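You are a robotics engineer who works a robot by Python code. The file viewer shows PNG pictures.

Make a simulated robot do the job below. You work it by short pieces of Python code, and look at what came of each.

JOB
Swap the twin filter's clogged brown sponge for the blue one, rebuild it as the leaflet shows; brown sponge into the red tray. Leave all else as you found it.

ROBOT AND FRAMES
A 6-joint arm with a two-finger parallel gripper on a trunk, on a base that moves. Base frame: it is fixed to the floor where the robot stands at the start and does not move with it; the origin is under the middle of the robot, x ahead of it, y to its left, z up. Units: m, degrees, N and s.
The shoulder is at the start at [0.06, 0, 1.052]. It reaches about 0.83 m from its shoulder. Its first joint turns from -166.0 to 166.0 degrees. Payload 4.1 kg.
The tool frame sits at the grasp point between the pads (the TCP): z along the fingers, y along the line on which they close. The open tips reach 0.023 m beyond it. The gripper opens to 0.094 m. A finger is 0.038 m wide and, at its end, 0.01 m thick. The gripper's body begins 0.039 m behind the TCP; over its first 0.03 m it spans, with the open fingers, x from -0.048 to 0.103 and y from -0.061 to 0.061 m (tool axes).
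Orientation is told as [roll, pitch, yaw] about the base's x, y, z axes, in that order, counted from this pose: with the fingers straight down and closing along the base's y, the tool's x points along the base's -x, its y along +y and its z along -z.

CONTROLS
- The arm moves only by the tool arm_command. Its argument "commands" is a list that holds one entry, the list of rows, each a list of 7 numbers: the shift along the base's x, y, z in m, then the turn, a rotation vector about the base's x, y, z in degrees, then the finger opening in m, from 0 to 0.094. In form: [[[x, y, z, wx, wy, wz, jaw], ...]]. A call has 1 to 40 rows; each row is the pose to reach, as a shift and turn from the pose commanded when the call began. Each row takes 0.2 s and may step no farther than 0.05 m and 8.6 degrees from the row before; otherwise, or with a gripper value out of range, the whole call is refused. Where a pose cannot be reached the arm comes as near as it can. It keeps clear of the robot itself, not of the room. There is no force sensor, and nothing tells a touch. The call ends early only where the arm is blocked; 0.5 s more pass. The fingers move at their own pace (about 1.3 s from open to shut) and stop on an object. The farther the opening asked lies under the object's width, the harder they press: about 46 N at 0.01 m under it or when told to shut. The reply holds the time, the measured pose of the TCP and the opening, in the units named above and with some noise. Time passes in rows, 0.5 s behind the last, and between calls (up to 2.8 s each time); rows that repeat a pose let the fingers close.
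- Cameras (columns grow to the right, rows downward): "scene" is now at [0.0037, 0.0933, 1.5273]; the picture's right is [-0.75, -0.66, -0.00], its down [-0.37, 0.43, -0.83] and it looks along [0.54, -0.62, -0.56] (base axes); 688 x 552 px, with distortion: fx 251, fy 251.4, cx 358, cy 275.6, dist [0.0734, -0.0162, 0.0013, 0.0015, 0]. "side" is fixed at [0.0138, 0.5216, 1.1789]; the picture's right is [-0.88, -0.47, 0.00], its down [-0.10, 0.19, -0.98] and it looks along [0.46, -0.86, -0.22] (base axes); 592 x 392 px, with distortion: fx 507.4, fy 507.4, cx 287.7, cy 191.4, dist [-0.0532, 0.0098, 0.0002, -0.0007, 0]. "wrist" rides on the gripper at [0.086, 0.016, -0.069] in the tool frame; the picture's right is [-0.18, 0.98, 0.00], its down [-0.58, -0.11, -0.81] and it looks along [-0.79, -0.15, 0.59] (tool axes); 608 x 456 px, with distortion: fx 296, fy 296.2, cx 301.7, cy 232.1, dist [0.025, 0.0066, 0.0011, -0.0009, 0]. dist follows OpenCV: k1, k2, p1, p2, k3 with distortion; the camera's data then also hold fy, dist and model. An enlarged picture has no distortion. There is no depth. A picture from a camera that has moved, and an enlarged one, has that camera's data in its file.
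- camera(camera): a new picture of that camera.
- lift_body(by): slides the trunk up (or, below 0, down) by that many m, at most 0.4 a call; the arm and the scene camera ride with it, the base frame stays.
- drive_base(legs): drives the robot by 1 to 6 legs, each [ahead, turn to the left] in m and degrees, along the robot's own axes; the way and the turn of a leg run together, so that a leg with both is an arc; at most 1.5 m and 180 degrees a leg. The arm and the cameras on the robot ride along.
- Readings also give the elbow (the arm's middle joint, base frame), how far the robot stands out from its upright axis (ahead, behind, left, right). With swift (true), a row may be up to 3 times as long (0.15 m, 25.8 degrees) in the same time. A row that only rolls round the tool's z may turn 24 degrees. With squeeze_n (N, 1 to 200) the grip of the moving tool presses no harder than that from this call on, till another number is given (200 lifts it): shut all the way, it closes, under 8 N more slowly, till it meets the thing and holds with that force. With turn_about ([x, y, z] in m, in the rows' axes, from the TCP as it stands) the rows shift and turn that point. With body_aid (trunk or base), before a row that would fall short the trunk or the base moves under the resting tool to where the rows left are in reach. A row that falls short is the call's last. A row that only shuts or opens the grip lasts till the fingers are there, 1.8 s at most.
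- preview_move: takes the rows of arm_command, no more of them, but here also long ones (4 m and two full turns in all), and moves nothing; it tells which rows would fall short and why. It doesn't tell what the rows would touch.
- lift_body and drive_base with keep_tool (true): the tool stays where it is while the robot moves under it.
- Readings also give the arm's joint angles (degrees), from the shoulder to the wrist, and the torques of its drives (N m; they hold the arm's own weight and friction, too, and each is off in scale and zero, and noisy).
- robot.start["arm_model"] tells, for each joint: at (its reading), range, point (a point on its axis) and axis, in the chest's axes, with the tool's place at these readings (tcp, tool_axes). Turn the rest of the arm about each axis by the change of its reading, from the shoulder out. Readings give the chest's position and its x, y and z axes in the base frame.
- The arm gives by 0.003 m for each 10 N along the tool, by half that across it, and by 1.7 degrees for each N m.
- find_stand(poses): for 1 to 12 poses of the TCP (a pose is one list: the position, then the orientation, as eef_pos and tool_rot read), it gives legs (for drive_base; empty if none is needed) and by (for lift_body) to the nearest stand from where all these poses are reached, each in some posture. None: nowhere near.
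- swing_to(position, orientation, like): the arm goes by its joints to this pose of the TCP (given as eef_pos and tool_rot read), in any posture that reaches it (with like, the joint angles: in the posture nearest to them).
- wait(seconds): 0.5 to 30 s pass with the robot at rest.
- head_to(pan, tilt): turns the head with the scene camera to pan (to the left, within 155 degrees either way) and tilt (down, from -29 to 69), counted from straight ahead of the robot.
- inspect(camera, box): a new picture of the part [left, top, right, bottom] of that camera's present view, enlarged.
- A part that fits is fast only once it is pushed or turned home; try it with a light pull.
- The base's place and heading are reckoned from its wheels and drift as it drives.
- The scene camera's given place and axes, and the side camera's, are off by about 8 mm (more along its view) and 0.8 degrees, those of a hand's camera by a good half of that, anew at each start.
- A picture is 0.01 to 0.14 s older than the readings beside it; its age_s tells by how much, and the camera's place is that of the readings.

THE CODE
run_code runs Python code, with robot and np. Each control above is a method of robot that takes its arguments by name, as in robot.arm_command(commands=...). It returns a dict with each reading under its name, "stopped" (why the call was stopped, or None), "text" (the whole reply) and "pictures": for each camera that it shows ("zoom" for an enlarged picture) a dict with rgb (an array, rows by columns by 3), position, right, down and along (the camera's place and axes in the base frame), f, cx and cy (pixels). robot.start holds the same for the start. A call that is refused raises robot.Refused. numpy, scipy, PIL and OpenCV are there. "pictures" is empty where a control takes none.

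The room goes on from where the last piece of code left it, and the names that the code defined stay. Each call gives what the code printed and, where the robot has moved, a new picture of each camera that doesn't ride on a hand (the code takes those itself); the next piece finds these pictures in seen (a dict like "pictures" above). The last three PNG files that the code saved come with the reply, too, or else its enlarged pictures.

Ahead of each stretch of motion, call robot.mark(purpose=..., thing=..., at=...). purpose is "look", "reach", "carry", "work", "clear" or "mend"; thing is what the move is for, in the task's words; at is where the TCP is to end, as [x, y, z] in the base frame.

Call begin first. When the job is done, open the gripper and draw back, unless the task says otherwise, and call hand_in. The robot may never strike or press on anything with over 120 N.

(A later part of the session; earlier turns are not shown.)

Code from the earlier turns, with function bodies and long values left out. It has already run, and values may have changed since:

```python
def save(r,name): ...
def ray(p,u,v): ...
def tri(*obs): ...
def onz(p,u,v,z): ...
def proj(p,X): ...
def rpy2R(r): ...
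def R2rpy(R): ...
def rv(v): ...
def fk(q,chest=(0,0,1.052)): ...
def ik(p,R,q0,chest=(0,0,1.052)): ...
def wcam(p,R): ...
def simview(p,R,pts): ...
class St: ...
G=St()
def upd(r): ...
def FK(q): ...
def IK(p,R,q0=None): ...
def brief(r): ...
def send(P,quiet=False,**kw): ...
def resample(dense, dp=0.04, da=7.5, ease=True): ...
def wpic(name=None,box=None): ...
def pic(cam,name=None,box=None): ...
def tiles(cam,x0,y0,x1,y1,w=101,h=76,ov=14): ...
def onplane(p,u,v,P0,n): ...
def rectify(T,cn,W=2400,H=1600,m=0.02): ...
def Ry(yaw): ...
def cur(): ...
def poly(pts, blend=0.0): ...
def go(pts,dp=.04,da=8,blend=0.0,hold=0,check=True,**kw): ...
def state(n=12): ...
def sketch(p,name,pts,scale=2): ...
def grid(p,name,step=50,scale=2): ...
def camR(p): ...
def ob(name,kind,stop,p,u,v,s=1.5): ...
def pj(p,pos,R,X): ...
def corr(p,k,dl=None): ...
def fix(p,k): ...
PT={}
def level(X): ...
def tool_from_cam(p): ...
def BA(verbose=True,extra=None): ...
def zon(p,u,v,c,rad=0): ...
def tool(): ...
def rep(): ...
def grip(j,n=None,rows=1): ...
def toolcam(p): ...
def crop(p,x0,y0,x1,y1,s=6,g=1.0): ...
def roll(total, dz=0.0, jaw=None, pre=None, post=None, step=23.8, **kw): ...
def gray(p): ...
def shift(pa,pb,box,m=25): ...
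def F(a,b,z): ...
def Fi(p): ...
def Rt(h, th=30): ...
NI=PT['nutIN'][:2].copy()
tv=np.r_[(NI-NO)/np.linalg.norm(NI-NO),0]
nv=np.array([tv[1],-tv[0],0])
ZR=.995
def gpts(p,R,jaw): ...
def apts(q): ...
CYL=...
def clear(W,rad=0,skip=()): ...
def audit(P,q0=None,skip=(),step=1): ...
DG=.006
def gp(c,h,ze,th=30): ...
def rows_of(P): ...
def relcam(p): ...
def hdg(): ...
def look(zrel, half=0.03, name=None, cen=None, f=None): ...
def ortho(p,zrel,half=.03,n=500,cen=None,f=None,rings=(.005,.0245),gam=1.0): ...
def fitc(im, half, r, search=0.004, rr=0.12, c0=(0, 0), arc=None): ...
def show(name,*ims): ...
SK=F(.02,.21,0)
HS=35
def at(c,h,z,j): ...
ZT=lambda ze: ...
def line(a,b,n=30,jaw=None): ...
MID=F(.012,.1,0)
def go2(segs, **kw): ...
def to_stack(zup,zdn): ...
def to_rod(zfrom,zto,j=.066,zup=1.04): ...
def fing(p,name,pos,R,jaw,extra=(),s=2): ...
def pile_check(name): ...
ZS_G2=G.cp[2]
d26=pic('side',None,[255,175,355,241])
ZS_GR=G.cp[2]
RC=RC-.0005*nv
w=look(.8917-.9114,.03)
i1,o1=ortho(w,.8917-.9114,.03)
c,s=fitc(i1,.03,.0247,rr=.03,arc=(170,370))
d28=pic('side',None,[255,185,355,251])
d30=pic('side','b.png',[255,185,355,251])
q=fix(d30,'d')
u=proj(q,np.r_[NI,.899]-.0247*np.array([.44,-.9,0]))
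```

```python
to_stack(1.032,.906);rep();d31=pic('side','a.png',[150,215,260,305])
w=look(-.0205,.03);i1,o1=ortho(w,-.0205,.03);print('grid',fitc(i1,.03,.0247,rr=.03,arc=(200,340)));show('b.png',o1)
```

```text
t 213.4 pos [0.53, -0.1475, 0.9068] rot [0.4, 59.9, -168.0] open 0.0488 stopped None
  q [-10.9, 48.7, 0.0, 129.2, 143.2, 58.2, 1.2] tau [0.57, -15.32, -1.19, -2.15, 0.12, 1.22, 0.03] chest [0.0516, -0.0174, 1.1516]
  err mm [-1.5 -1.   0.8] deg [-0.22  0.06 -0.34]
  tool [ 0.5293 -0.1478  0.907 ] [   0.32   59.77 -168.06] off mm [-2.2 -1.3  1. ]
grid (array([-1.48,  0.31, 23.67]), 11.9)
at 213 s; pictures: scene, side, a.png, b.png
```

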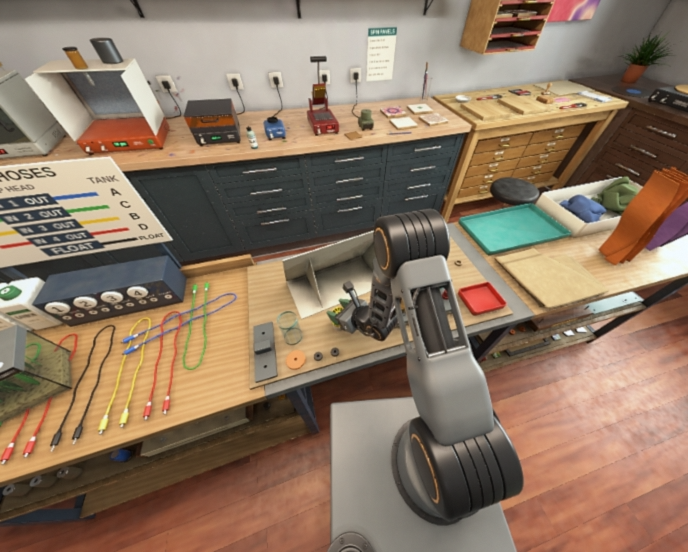

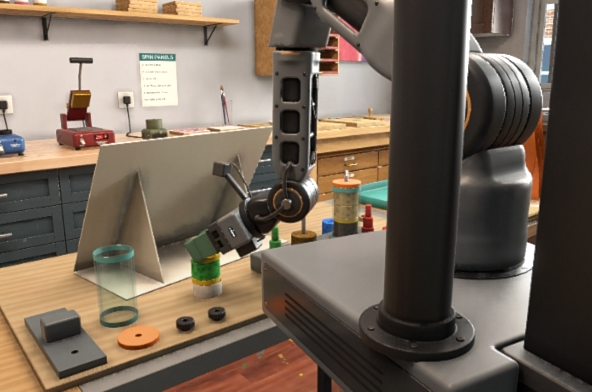

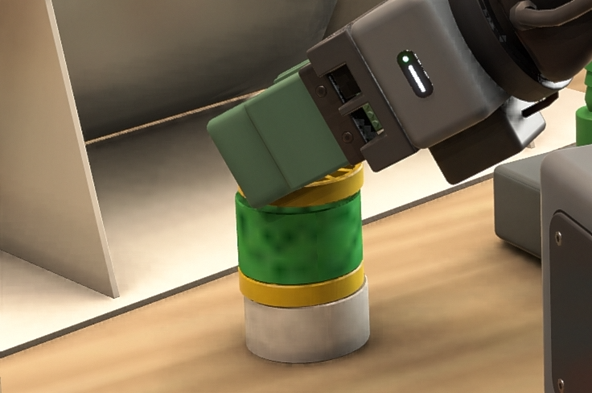

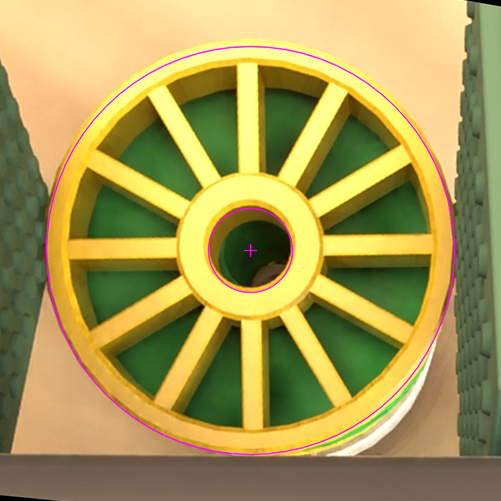

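```python
go([at(SK,HS,.9046,0)]);ZS_G1=G.cp[2]
robot.mark(purpose='clear',thing='lower yellow grid',at=list(at(SK,HS,.97,0)[0]))
grip(.066)
RC=RC+.0005*tv
robot.mark(purpose='reach',thing='brown sponge',at=list(gp(RC,0,.867)))
to_rod(ZS_G1,.8925);rep()
w=look(.8825-.892,.03);i1,o1=ortho(w,.8825-.892,.03);c,s=fitc(i1,.03,.0247,rr=.03,arc=(170,370));print('brown',c,s);show('b.png',o1)
d32=pic('side','a.png',[150,150,370,310])
TR=F(-.036,-.326,0);BL=np.r_[PT['blue'][:2],0];HB=38
keep=cur()
P=resample(poly([at(RC,0,1.06,0),at(F(-.02,-.15,0),6,1.06,0),at(TR,10,.97,0),at(TR,10,.859,0)],.025));Q=audit(P,skip=('IN','rodIN'));print(Q[::3])
G.cp,G.cR,G.cj=P[-1]
P=resample(poly([at(TR,10,.93,.066),at(F(.06,-.28,0),30,.95,.066),at(BL,HB,.93,.066),at(BL,HB,.862,.066)],.02));Q=audit(P,Q[-1],skip=('IN',));print(Q[::2])
G.cp,G.cR,G.cj=P[-1]
P=resample(poly([at(BL,HB,1.0,0),at(F(.1,-.17,0),32,1.07,0),at(RC,0,1.07,0)],.025));Q=audit(P,Q[-1],skip=('IN','blue'));print(Q[::2])
G.cp,G.cR,G.cj=keep
```

```text
t 213.9 pos [0.5313, -0.1459, 0.906] rot [0.4, 59.9, -168.0] open 0.0488 stopped None
  q [-11.1, 48.9, 0.0, 129.1, 143.4, 58.2, 1.2] tau [0.98, -14.97, -0.96, -2.2, 0.15, 1.26, -0.01] chest [0.0515, -0.0174, 1.1516]
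  err mm [-0.2  0.6  1.4] deg [-0.22  0.06 -0.34]
t 214.7 pos [0.5313, -0.1462, 0.906] rot [0.4, 59.9, -167.5] open 0.0658 stopped None
  q [-10.9, 48.9, 0.0, 128.9, 142.6, 58.2, 1.3] tau [0.33, -15.36, -0.96, -1.72, 0.17, 1.13, 0.0] chest [0.0515, -0.0174, 1.1516]
  err mm [-0.2  0.3  1.4] deg [-0.22  0.06  0.16]
t 218.9 pos [0.4339, -0.3279, 0.8919] rot [-0.4, 60.0, 156.4] open 0.0658 stopped None
  q [13.3, 51.5, 0.0, 130.9, 155.0, 62.2, -0.9] tau [0.98, -15.12, -1.07, -1.84, 0.13, 1.29, -0.01] chest [0.0515, -0.0175, 1.1516]
  err mm [ 1.4 -0.4 -0.6] deg [ 0.18 -0.08 -0.25]
  tool [ 0.4318 -0.3286  0.8916] [ -0.38  59.99 156.31] off mm [-0.7 -1.1 -0.9]
brown [-0.18 -0.26 25.12] 10.1
[('tray', (-0.006, 16)), ('mat', (0.018, 16)), ('gn', (0.022, 0)), ('base', (0.035, 0)), ('rodOUT', (0.036, 8)), ('OUT', (0.042, 9))]
[[ 13.1  47.2   0.  133.2 154.6  60.3  -0.2]
 [ 13.1  22.5   0.  140.2 148.1  44.7  10.5]
 [ 29.8  21.    0.  131.3 116.   43.7  28.8]
 [ 43.1  34.3   0.  113.4  95.2  50.5  37.9]
 [ 50.9  52.3   0.   89.5  82.7  56.5  45. ]
 [ 52.4  70.4   0.   74.6  83.2  57.3  41.1]]
[('blue', (0.007, 9)), ('base', (0.012, 9)), ('tray', (0.013, 0)), ('mat', (0.021, 9)), ('rn', (0.026, 9)), ('OUT', (0.062, 9))]
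[[52.4 70.5  0.  74.6 83.2 57.3 41.1]
 [49.8 64.   0.  75.4 77.9 59.8 47.3]
 [42.9 70.   0.  59.8 69.  67.4 55.9]
 [35.9 72.4  0.  57.2 69.3 67.  56.3]
 [32.8 81.6  0.  49.  70.  66.2 55.4]]
[('base', (0.024, 0)), ('rn', (0.026, 0)), ('mat', (0.04, 0)), ('tray', (0.047, 0)), ('rodIN', (0.049, 10)), ('rodOUT', (0.057, 7))]
[[ 32.8  81.6   0.   49.   70.   66.2  55.4]
 [ 32.8  70.1   0.   58.   69.   67.1  58. ]
 [ 32.7  56.9   0.   70.3  69.9  65.5  59.7]
 [ 30.9  40.    0.   94.2  79.3  56.   54.4]
 [ 25.7  26.9   0.  118.1 101.4  44.9  40.5]
 [ 16.4  16.1   0.  136.7 133.1  38.6  22.6]]
at 219 s; pictures: scene, side, b.png, a.png
```

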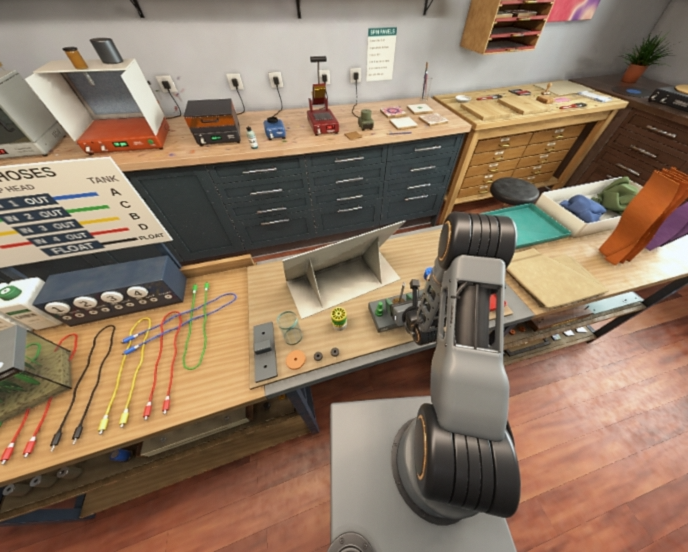

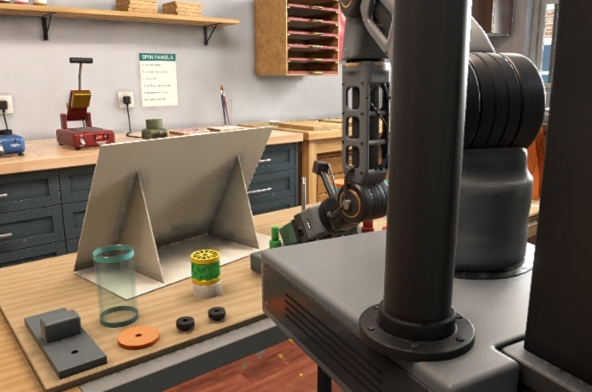

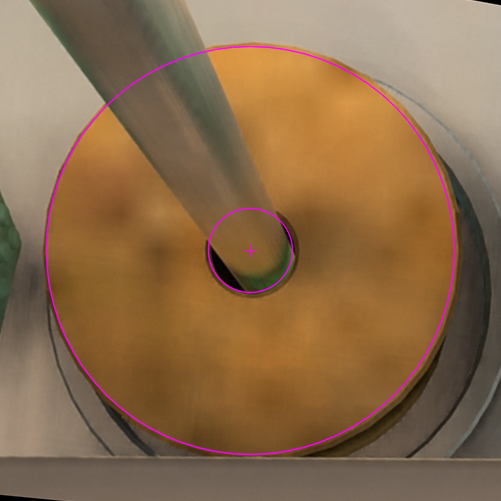

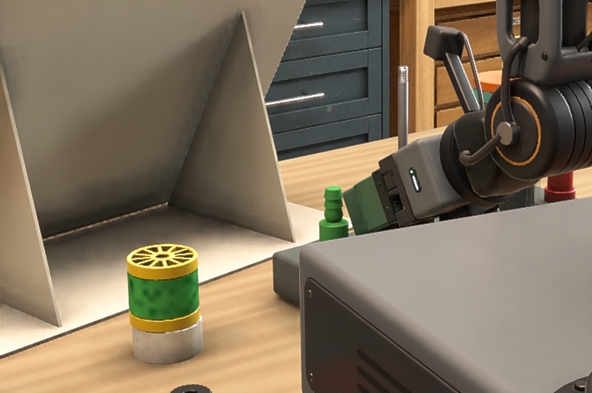

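```python
grip(0,12);assert .047<G.o<.051
robot.mark(purpose='carry',thing='brown sponge',at=list(at(TR,10,.86,0)[0]))
go2([([at(RC,0,1.045,0)],.018,0),([at(RC,0,1.065,0),at(F(-.02,-.16,0),6,1.062,0),at(TR,10,.98,0),at(TR,10,.872,0)],.035,.022)]);rep()
w33=wpic('b.png');s33=pic('scene','a.png',[415,240,530,332])
```

```text
t 220.7 pos [0.432, -0.3285, 0.8923] rot [-0.4, 60.1, 156.4] open 0.049 stopped None
  q [13.2, 51.4, 0.0, 130.9, 155.1, 62.1, -0.9] tau [0.69, -15.52, -0.81, -1.01, 0.16, 1.12, 0.03] chest [0.0514, -0.0174, 1.1517]
  err mm [-0.5 -1.  -0.2] deg [ 0.14 -0.17 -0.25]
t 226.5 pos [0.267, -0.6174, 0.8708] rot [0.3, 59.9, 167.1] open 0.049 stopped None
  q [52.7, 71.8, 0.0, 73.0, 83.0, 57.3, 41.2] tau [0.93, -21.48, -0.98, -5.23, 0.75, 1.01, 0.03] chest [0.0513, -0.0175, 1.1516]
  err mm [-3.5 -2.  -1.2] deg [-0.12  0.13 -0.16]
  tool [ 0.2675 -0.6175  0.8708] [  0.13  59.85 166.91] off mm [-3.  -2.1 -1.2]
at 227 s; pictures: scene, side, b.png, a.png
```

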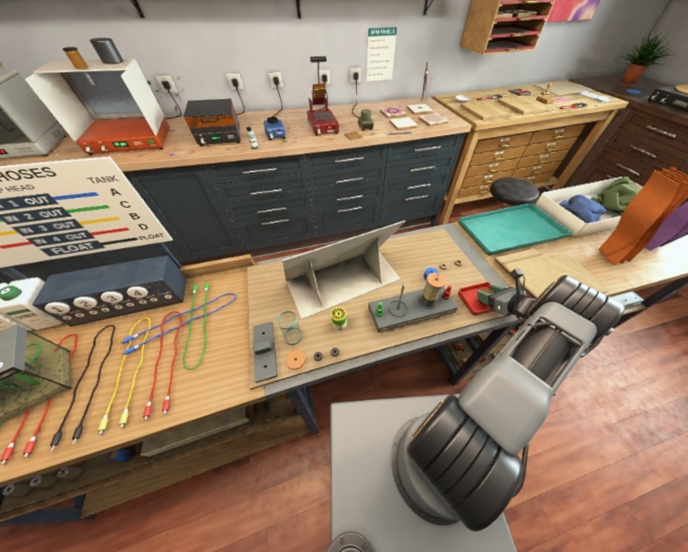

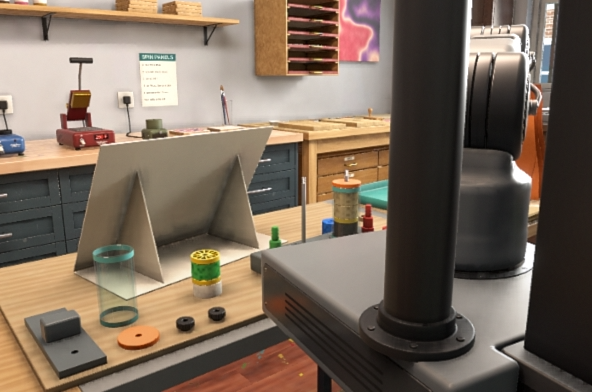

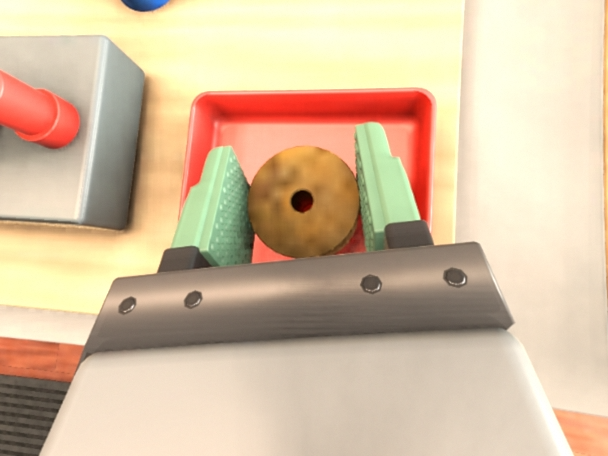

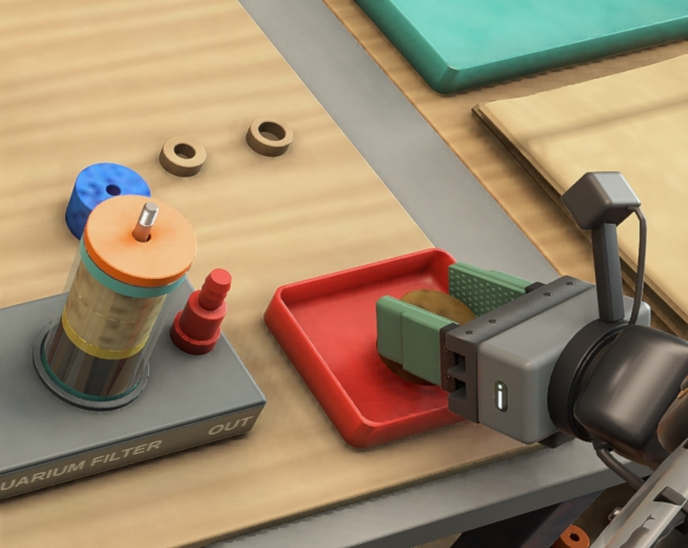

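```python
go([at(TR,10,.8595,0)],dp=.007);rep()
robot.mark(purpose='clear',thing='brown sponge',at=list(at(TR,10,.93,0)[0]))
grip(.066);w34=wpic('c.png')
robot.mark(purpose='reach',thing='blue sponge',at=list(at(BL,HB,.862,0)[0]))
go([at(TR,10,.925,.066),at(F(.06,-.28,0),30,.945,.066),at(BL,HB,.93,.066),at(BL,HB,.895,.066)],blend=.02,dp=.03);a,Ra=rep()
w=look(.8455-a[2],.035);i1,o1=ortho(w,.8455-a[2],.035);c,s=fitc(i1,.035,.0247,search=.008,rr=.03,arc=(170,370));print('blue',c,s,fitc(i1,.035,.0052,search=.008));show('b.png',o1)
w35=wpic('a.png')
```

```text
t 227.6 pos [0.2691, -0.6162, 0.8597] rot [0.3, 59.9, 167.1] open 0.049 stopped None
  q [52.6, 73.7, 0.0, 71.6, 83.4, 57.2, 40.6] tau [0.94, -21.29, -1.3, -4.77, 0.67, 0.99, 0.06] chest [0.0514, -0.0176, 1.1516]
  err mm [-1.4 -0.8  0.2] deg [-0.12  0.13 -0.16]
  tool [ 0.2679 -0.6166  0.8594] [  0.32  59.91 167.2 ] off mm [-2.6 -1.2 -0.1]
t 228.3 pos [0.269, -0.6163, 0.8597] rot [0.3, 59.9, 167.0] open 0.0663 stopped None
  q [52.6, 73.8, 0.0, 71.6, 83.3, 57.2, 40.6] tau [0.69, -20.83, -1.2, -4.86, 0.7, 0.94, 0.02] chest [0.0514, -0.0175, 1.1516]
  err mm [-1.5 -0.9  0.2] deg [-0.12  0.13 -0.26]
t 231.0 pos [0.4663, -0.563, 0.8923] rot [0.2, 59.9, -165.0] open 0.0663 stopped None
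  q [33.1, 79.4, 0.0, 51.2, 69.9, 66.3, 55.4] tau [0.93, -22.92, -1.2, -6.01, 0.99, 0.62, 0.05] chest [0.0515, -0.0174, 1.1517]
  err mm [-2.1  0.7 -2.7] deg [-0.12  0.07 -0.17]
  tool [ 0.4647 -0.5634  0.8928] [   0.07   59.88 -165.01] off mm [-3.7  0.3 -2.2]
blue [ 2.74 -1.72 24.78] 17.3 (array([ 2.8 , -1.72,  4.9 ]), 17.8)
at 231 s; pictures: scene, side, c.png, b.png, a.png
```

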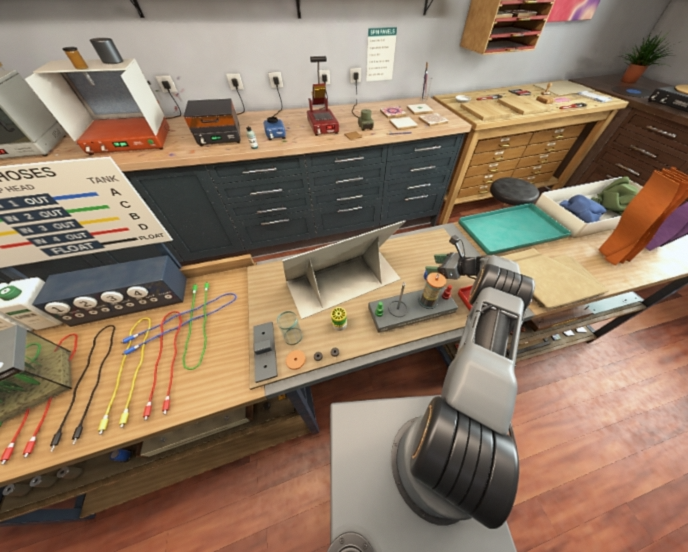

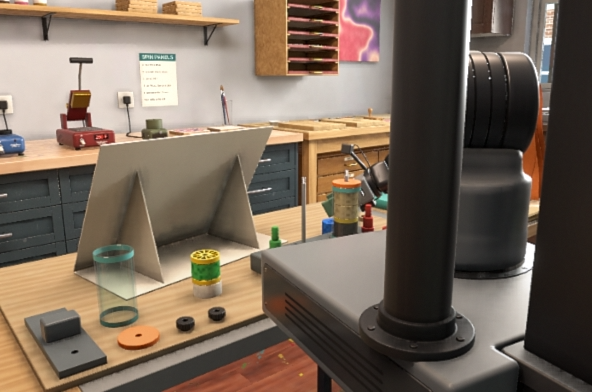

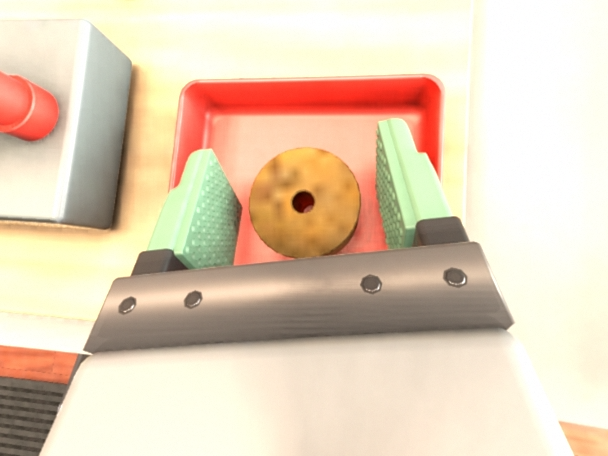

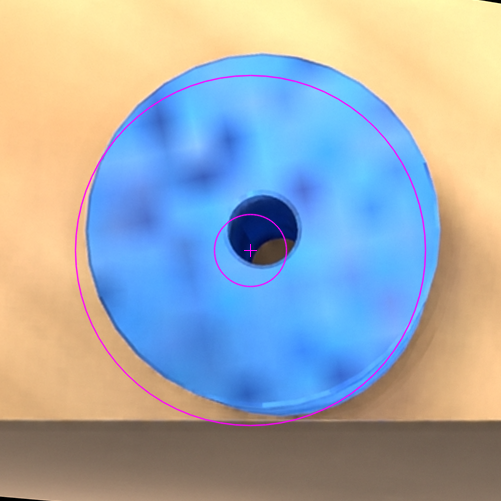

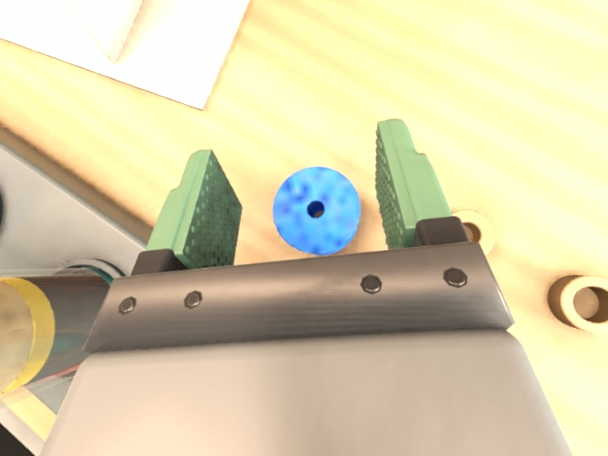

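```python
f,l=hdg();BL2=BL+.0018*f-.0017*l
go([at(BL2,HB,.8625,.066)],dp=.012)
grip(0,14);assert .047<G.o<.051;a,Ra=rep();ZB=(a[2]+G.p[2]+G.cp[2])/3;print(ZB)
def inhand(ztop,name=None):
    w=look(ztop,.03);i1,o1=ortho(w,ztop,.03);c,s=fitc(i1,.03,.0050,search=.004,rr=.12);c2,s2=fitc(i1,.03,.0247,search=.004,rr=.03,arc=(190,350));print('hole',c,s,'rim',c2,s2);return c,o1
hB,o1=inhand(.8455-ZB)
robot.mark(purpose='carry',thing='blue sponge',at=list(at(RC,0,.899,0)[0]))
go2([([at(BL2,HB,1.0,0),at(F(.1,-.17,0),32,1.072,0),at(F(.02,-.04,0),6,1.072,0),at(RC,0,1.066,0)],.035,.025),([at(RC,0,1.049,0)],.006,0)]);a,Ra=rep()
hB2,o2=inhand(.8455-ZB)
w=look(ZR-a[2],.012);i3,o3=ortho(w,ZR-a[2],.012,rings=(.003,.004),gam=.6)
show('b.png',o1,o2,o3);d36=pic('side','a.png',[255,130,355,196]);w36=wpic('c.png')
```

```text
t 232.0 pos [0.4698, -0.5637, 0.8626] rot [0.0, 60.0, -165.1] open 0.0663 stopped None
  q [32.7, 85.3, 0.0, 44.8, 69.9, 66.2, 56.0] tau [0.31, -22.96, -1.03, -6.13, 1.0, 0.65, -0.01] chest [0.0515, -0.0176, 1.1516]
  err mm [-0.8  1.2  0.1] deg [-0.   0.  -0.1]
t 233.8 pos [0.4698, -0.5638, 0.8626] rot [0.0, 60.0, -165.1] open 0.049 stopped None
  q [32.7, 85.4, 0.0, 44.7, 69.9, 66.2, 56.0] tau [0.73, -22.13, -1.3, -6.47, 0.88, 0.64, 0.03] chest [0.0514, -0.0175, 1.1516]
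  err mm [-0.8  1.1  0.1] deg [-0.   0.  -0.1]
  tool [ 0.4685 -0.5639  0.8624] [   0.05   59.87 -165.08] off mm [-2.1  0.9 -0.1]
0.8625012478528191
hole [-0.77  0.02  4.91] 15.7 rim [-0.78  0.   24.71] 17.2
t 237.4 pos [0.4318, -0.3293, 1.0486] rot [0.1, 59.9, 157.0] open 0.049 stopped None
  q [13.4, 18.0, 0.0, 140.3, 145.1, 40.9, 14.1] tau [0.99, -11.46, -0.91, -5.04, 0.18, 1.07, 0.08] chest [0.0514, -0.0174, 1.1516]
  err mm [-0.7 -1.8 -0.4] deg [-0.01  0.11 -0.08]
  tool [ 0.4298 -0.3285  1.0486] [  0.11  59.74 157.02] off mm [-2.6 -0.9 -0.4]
hole [-0.66  0.    4.93] 17.9 rim [-0.74  0.02 24.79] 17.3
at 237 s; pictures: scene, side, b.png, a.png, c.png
```

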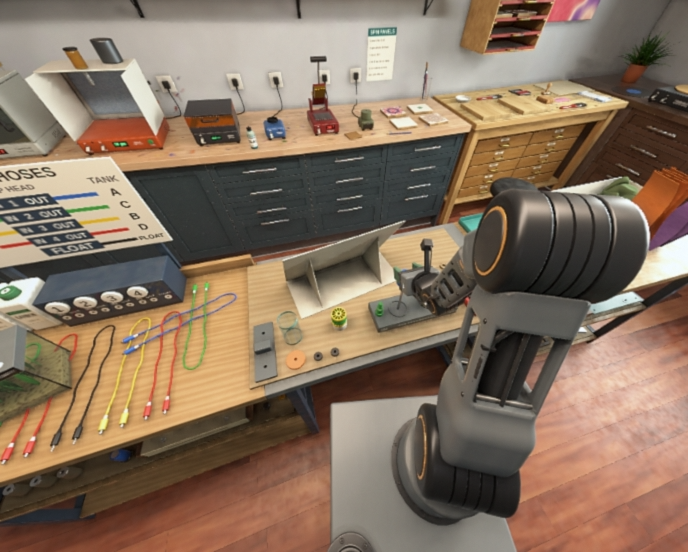

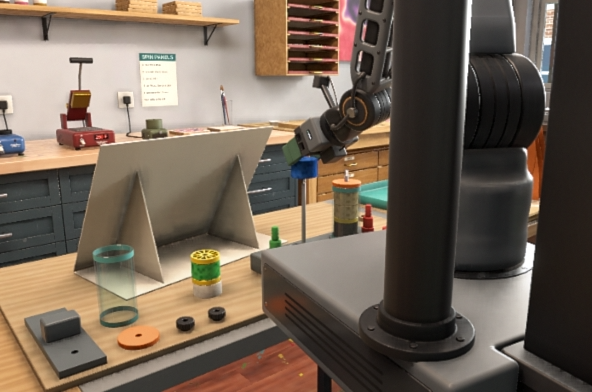

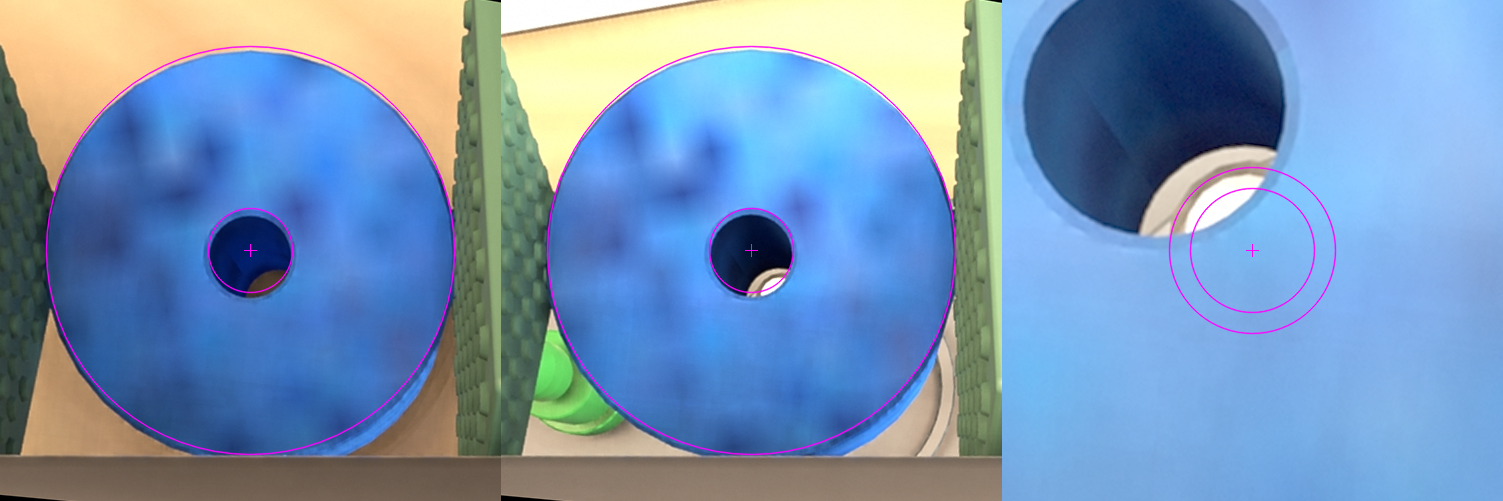

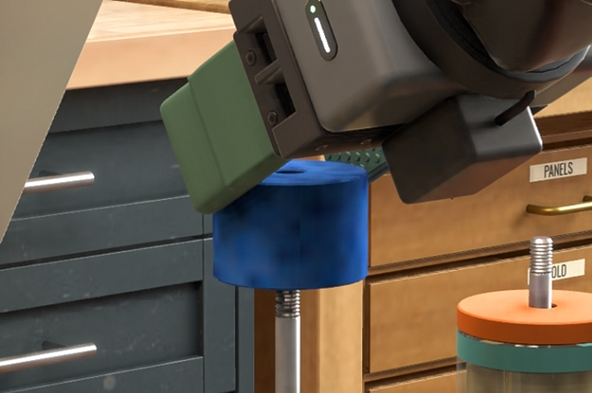

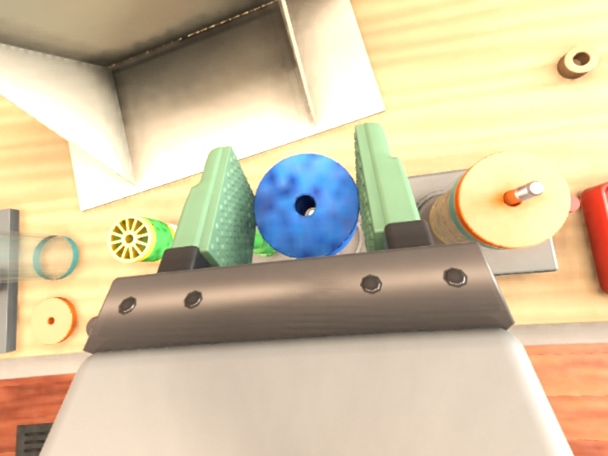

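```python
def rodref(zt):
    # the IN rod's tip (ahead, left of the grasp axis, mm), from the OUT rod's tip
    f,l=hdg();cen=DG*f-.1159*tv
    w=look(ZR-zt,.012,cen=cen);i,o=ortho(w,ZR-zt,.012,cen=cen,rings=(.003,));c,s=fitc(i,.012,.00305,search=.005,rr=.08);return c,s,o
for dz in (-.001,0,.001): c,s,o=rodref(a[2]+dz);print(c,s)
c,s,o=rodref(a[2])
print('through hole',fitc(i3,.012,.00305,search=.002,rr=.02,arc=(205,270)))
show('a.png',o)
Z=fix(d36,'d');print('blue bottom',zon(Z,290,289,NI,.0247),'top',zon(Z,290,184,NI,.0247))
```

```text
[0.27 0.04 3.01] 16.0
[ 0.45 -0.55  3.03] 15.1
[ 0.61 -1.14  3.05] 15.4
through hole (array([1.68, 1.51, 3.05]), 20.0)
blue bottom 0.9972 top 1.0307
at 237 s; pictures: a.png
```

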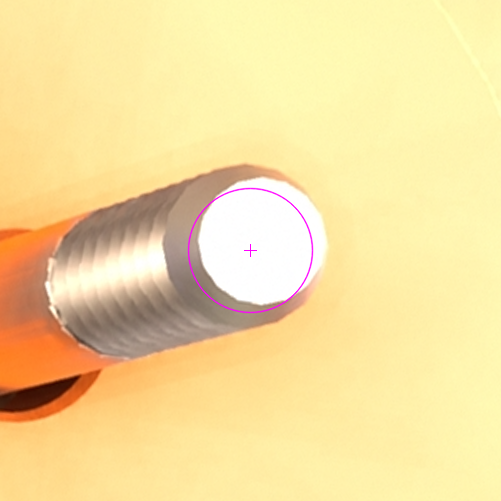

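```python
f,l=hdg();RT=RC+.001*f+.0003*l
go([at(RT,0,1.047,0),at(RT,0,1.034,0)],dp=.004);a,Ra=rep()
h,o2=inhand(.8455-ZB);d37=pic('side','a.png',[255,130,355,196]);Z=fix(d37,'d');show('b.png',o2)
print(shift(d36,d37,(215,200,366,288),m=60),shift(d36,d37,(165,60,260,200),m=60))
```

```text
t 238.7 pos [0.4338, -0.3299, 1.0343] rot [0.1, 59.8, 157.0] open 0.049 stopped None
  q [13.1, 21.1, 0.0, 139.9, 147.2, 43.2, 11.7] tau [0.79, -11.98, -0.95, -4.15, 0.27, 1.22, 0.05] chest [0.0515, -0.0174, 1.1516]
  err mm [ 0.3 -2.2  0.3] deg [ 0.03  0.2  -0.08]
  tool [ 0.4333 -0.3281  1.0342] [ -0.1   59.87 156.74] off mm [-0.2 -0.5  0.2]
hole [-0.62  0.03  4.94] 17.5 rim [-0.62  0.06 24.74] 17.5
(array([-5.78, 45.71]), 0.971) (array([18.36, -1.97]), 0.637)
at 239 s; pictures: scene, side, a.png, b.png
```

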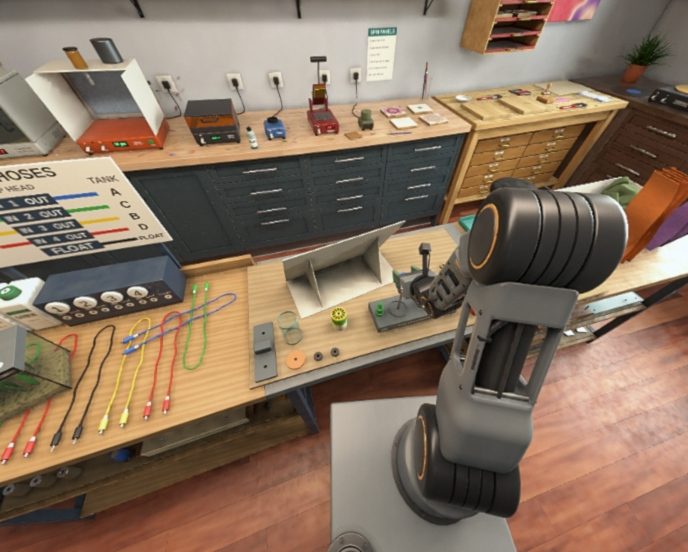

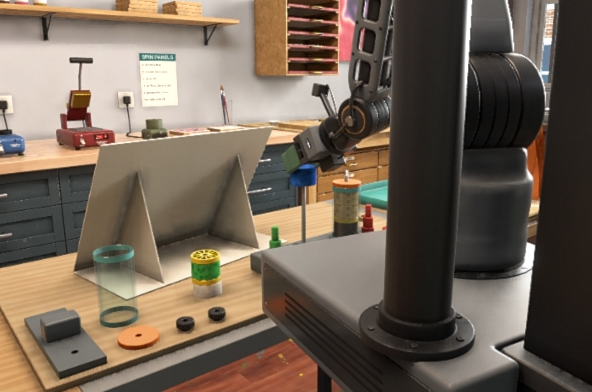

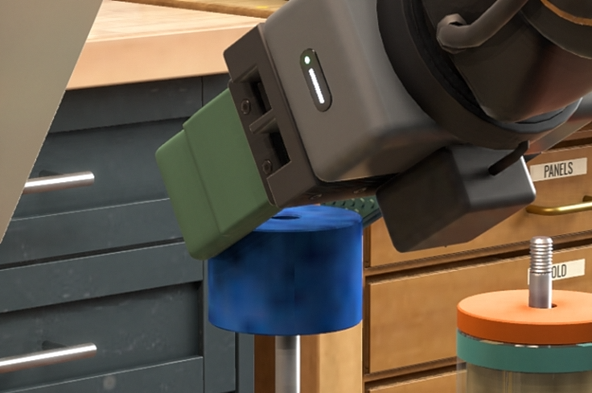

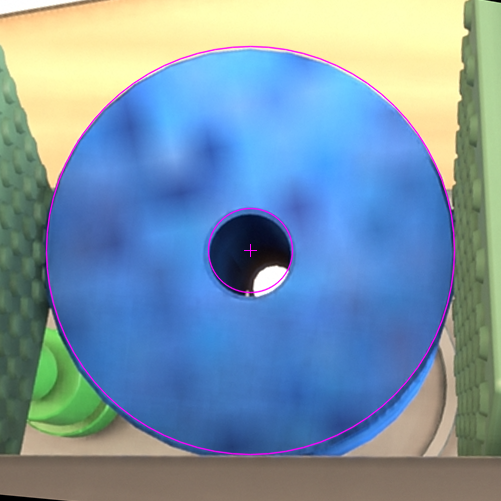

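```python
go2([([at(RC+.0003*f,0,.912,0)],.018,0),([at(RC,0,.8992,0)],.005,0)]);rep()
h,o1=inhand(.8455-ZB)
robot.mark(purpose='clear',thing='blue sponge',at=list(at(RC,0,1.04,0)[0]))
grip(.066)
def to_pile(zto,c=None,j=.066,zup=1.04):
    c=SK if c is None else c
    return go2([([at(RC,0,zup,j),at(MID,20,zup+.008,j),at(c,HS,zto+.075,j),at(c,HS,zto+.012,j)],.035,.018),([at(c,HS,zto,j)],.006,0)])
robot.mark(purpose='reach',thing='lower yellow grid',at=list(at(SK,HS,.904,0)[0]))
P=resample(poly([at(RC,0,1.04,.066),at(MID,20,1.048,.066),at(SK,HS,.98,.066)],.018),.01);CYL['IN']=(0,0,.026,.883);audit(P)
to_pile(.9045);a,Ra=rep()
w=look(.8848-a[2],.03);i2,o2=ortho(w,.8848-a[2],.03);print('grid',fitc(i2,.03,.0247,rr=.03,arc=(170,370)),fitc(i2,.03,.005))
show('b.png',o1,o2)
d38=pic('side',None,[160,225,260,291]);fing(d38,'a.png',G.cp,G.cR,G.o,[(SK,.8756)])
d39=pic('side','c.png',[255,185,355,251])
```

```text
t 241.0 pos [0.4327, -0.3281, 0.901] rot [0.2, 60.2, 157.1] open 0.049 stopped None
  q [13.3, 49.7, 0.0, 131.9, 154.8, 61.6, -0.9] tau [0.67, -11.75, -0.92, -0.45, 0.02, 0.1, 0.01] chest [0.0511, -0.0172, 1.1518]
  err mm [ 0.2 -0.6  1.8] deg [-0.17 -0.15 -0.07]
  tool [ 0.4315 -0.3283  0.9014] [  0.09  60.17 156.98] off mm [-1.  -0.7  2.2]
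hole [-0.18 -0.27  5.24] 9.7 rim [-0.4   0.02 24.76] 11.4
t 241.7 pos [0.432, -0.328, 0.8981] rot [-0.1, 60.1, 156.8] open 0.0658 stopped None
  q [13.4, 49.9, 0.0, 131.9, 154.7, 61.6, -0.8] tau [0.32, -15.28, -1.22, -1.55, 0.14, 1.13, -0.05] chest [0.0514, -0.0174, 1.1516]
  err mm [-0.5 -0.5 -1.1] deg [ 0.01 -0.11 -0.11]
[('IN', (0.006, 0)), ('gn', (0.013, 0)), ('rodIN', (0.021, 16)), ('base', (0.027, 0)), ('OUT', (0.042, 0)), ('mat', (0.063, 0))]
t 245.4 pos [0.5304, -0.1461, 0.905] rot [-0.3, 60.0, -168.5] open 0.0658 stopped None
  q [-11.0, 49.0, 0.0, 128.9, 142.9, 58.4, 1.6] tau [0.85, -15.34, -0.79, -2.24, 0.09, 1.29, 0.02] chest [0.0515, -0.0174, 1.1516]
  err mm [-1.1  0.4  0.5] deg [ 0.15  0.03 -0.24]
  tool [ 0.53   -0.1469  0.9052] [  -0.53   59.99 -168.66] off mm [-1.5 -0.4  0.7]
grid (array([-2.61, -0.52, 24.36]), 10.5) (array([ 0.29, -0.46,  4.85]), 19.8)
at 245 s; pictures: scene, side, b.png, a.png, c.png
```

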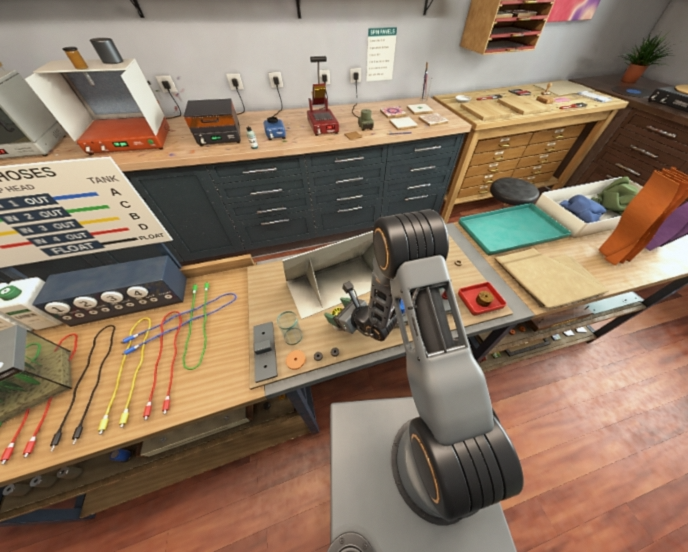

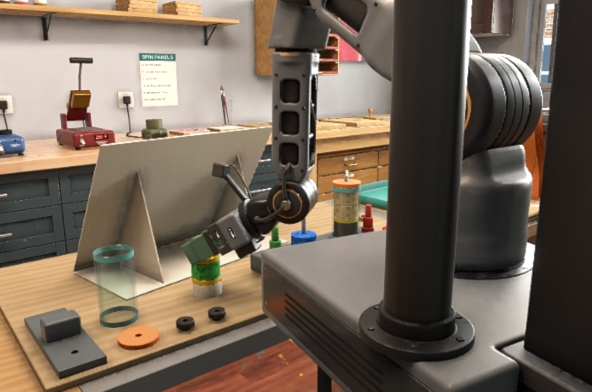

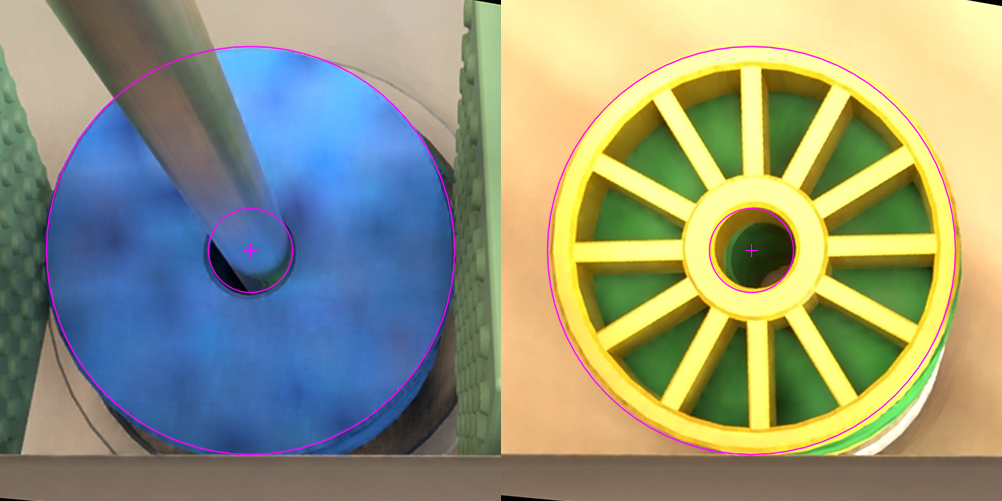

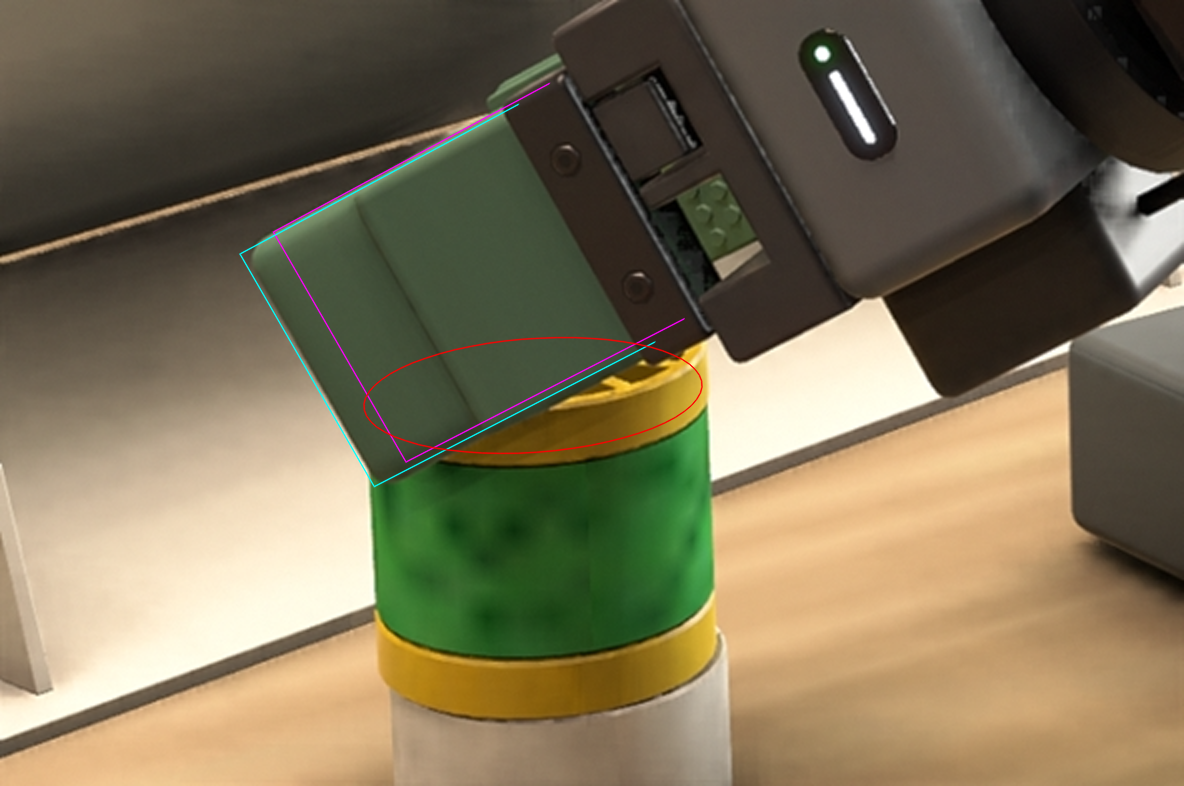

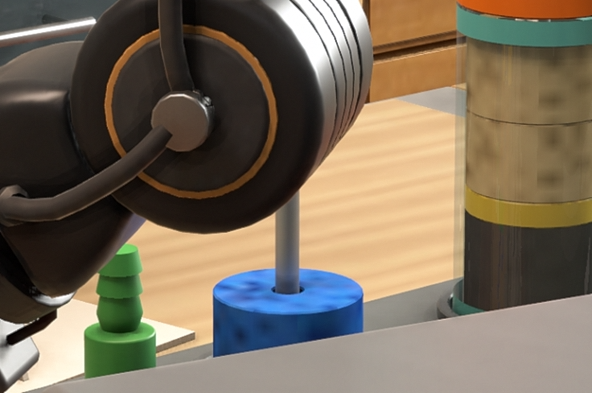

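```python
go([at(SK,HS,.9032,.066)]);grip(0,10);assert .047<G.o<.051
def to_tip(zfrom,zh,c=None,src=None):
    c=RC if c is None else c;src=SK if src is None else src
    return go2([([at(src,HS,zfrom+.012,0)],.006,0),([at(src,HS,zfrom+.07,0),at(MID,20,zh+.022,0),at(c,0,zh+.022,0),at(c,0,zh+.01,0)],.035,.016),([at(c,0,zh,0)],.005,0)])
robot.mark(purpose='carry',thing='lower yellow grid',at=list(at(RC,0,.912,0)[0]))
RT=RC+.0003*nv
to_tip(.9032,1.0295,RT);a,Ra=rep()
h,o1=inhand(-.0198)
w=look(ZR-a[2],.012);i3,o3=ortho(w,ZR-a[2],.012,rings=(.003,.004));print('rod',fitc(i3,.012,.00305,rr=.05),rodref(a[2])[:2])
show('b.png',o1,o3);d40=pic('side','a.png',[255,130,355,196])
```

```text
t 245.9 pos [0.5308, -0.1466, 0.9036] rot [-0.3, 60.0, -168.5] open 0.0658 stopped None
  q [-11.0, 49.4, 0.0, 128.7, 143.0, 58.5, 1.5] tau [0.59, -15.13, -0.82, -2.12, 0.13, 1.26, 0.02] chest [0.0515, -0.0174, 1.1516]
  err mm [-0.7 -0.1  0.4] deg [ 0.15  0.03 -0.24]
t 248.3 pos [0.5307, -0.1466, 0.9035] rot [-0.3, 60.0, -168.5] open 0.0493 stopped None
  q [-10.9, 49.5, 0.0, 128.7, 143.0, 58.5, 1.4] tau [0.57, -15.12, -0.94, -2.04, 0.13, 1.09, 0.02] chest [0.0515, -0.0173, 1.1516]
  err mm [-0.8 -0.1  0.3] deg [ 0.15  0.03 -0.24]
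t 251.8 pos [0.4315, -0.3276, 1.028] rot [-0.3, 59.8, 156.4] open 0.0493 stopped None
  q [13.4, 22.1, 0.0, 140.3, 147.6, 44.3, 11.0] tau [0.31, -12.08, -1.19, -4.04, 0.3, 1.29, 0.03] chest [0.0514, -0.0175, 1.1516]
  err mm [-1.3  0.1 -1.5] deg [ 0.22  0.12 -0.34]
  tool [ 0.4292 -0.3278  1.0285] [ -0.25  59.73 156.51] off mm [-3.6 -0.2 -1. ]
hole [0.1  0.13 4.92] 17.4 rim [-1.68  1.36 23.86] 11.0
rod (array([ 2.91, -0.54,  3.03]), 17.4) (array([ 2.71, -2.11,  3.04]), 15.5)
at 252 s; pictures: scene, side, b.png, a.png
```

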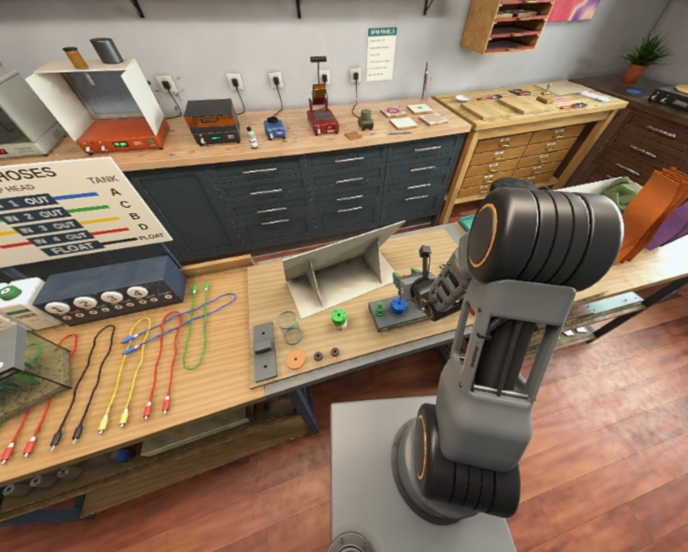

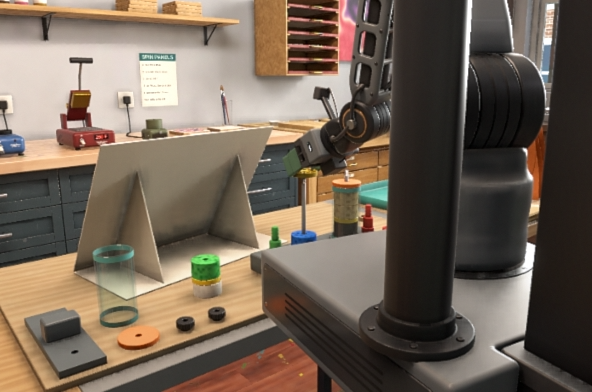

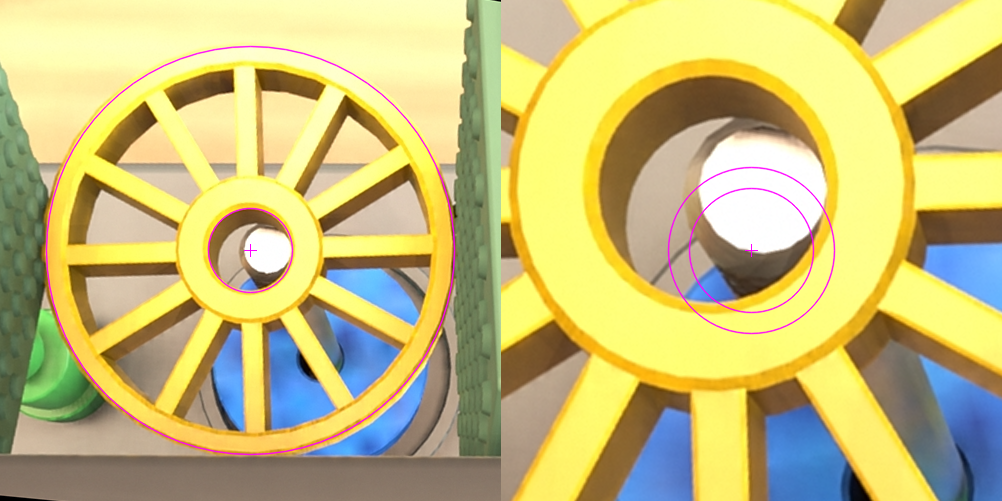

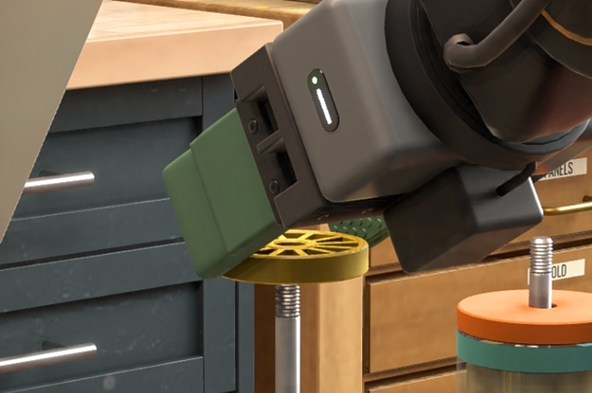

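```python
def rodtip():
    a,_=tool();zt=(a[2]+G.p[2]+G.cp[2]-.001)/3
    w=look(ZR-zt,.012);i3,o3=ortho(w,ZR-zt,.012,rings=(.003,.004));c,s=fitc(i3,.012,.00305,rr=.05);return c,s,o3,zt
f,l=hdg();RT=RT+.0022*f-.0005*l
go([at(RT,0,1.0283,0)])
c,s,o3,zt=rodtip();e=c[:2]-h[:2];print('off',e,s)
if np.hypot(*e)<1.5:
    RT=RT+.4e-3*(e[0]*f+e[1]*l)
    go([at(RT,0,1.016,0)],dp=.004)
    h2,o1=inhand(-.0198);c,s,o4,zt=rodtip();print(c,s);show('b.png',o3,o1)
else: show('b.png',o3)
d41=pic('side','a.png',[255,130,355,196]);print(Fi(RT),Fi(RC))
```

```text
t 252.3 pos [0.4333, -0.329, 1.027] rot [-0.3, 59.8, 156.5] open 0.0493 stopped None
  q [13.3, 22.6, 0.0, 139.7, 147.7, 44.2, 11.0] tau [0.64, -12.19, -1.0, -4.06, 0.2, 1.11, 0.08] chest [0.0516, -0.0175, 1.1516]
  err mm [-1.3 -0.  -1.3] deg [ 0.22  0.12 -0.24]
off [-0.47  0.13] 13.5
t 253.7 pos [0.4334, -0.3292, 1.0146] rot [-0.3, 59.8, 156.4] open 0.0493 stopped None
  q [13.2, 25.1, 0.0, 139.4, 148.9, 46.1, 9.4] tau [1.01, -12.21, -0.94, -4.26, 0.16, 1.28, -0.01] chest [0.0514, -0.0175, 1.1516]
  err mm [-1.  -0.3 -1.4] deg [ 0.22  0.12 -0.34]
hole [0.03 0.13 4.95] 17.6 rim [-1.63 -1.1  23.68] 11.4
[-0.34 -0.07  3.04] 17.0
[0.003  0.0008 0.    ] [0.0007 0.0012 0.    ]
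at 254 s; pictures: scene, side, b.png, a.png
```

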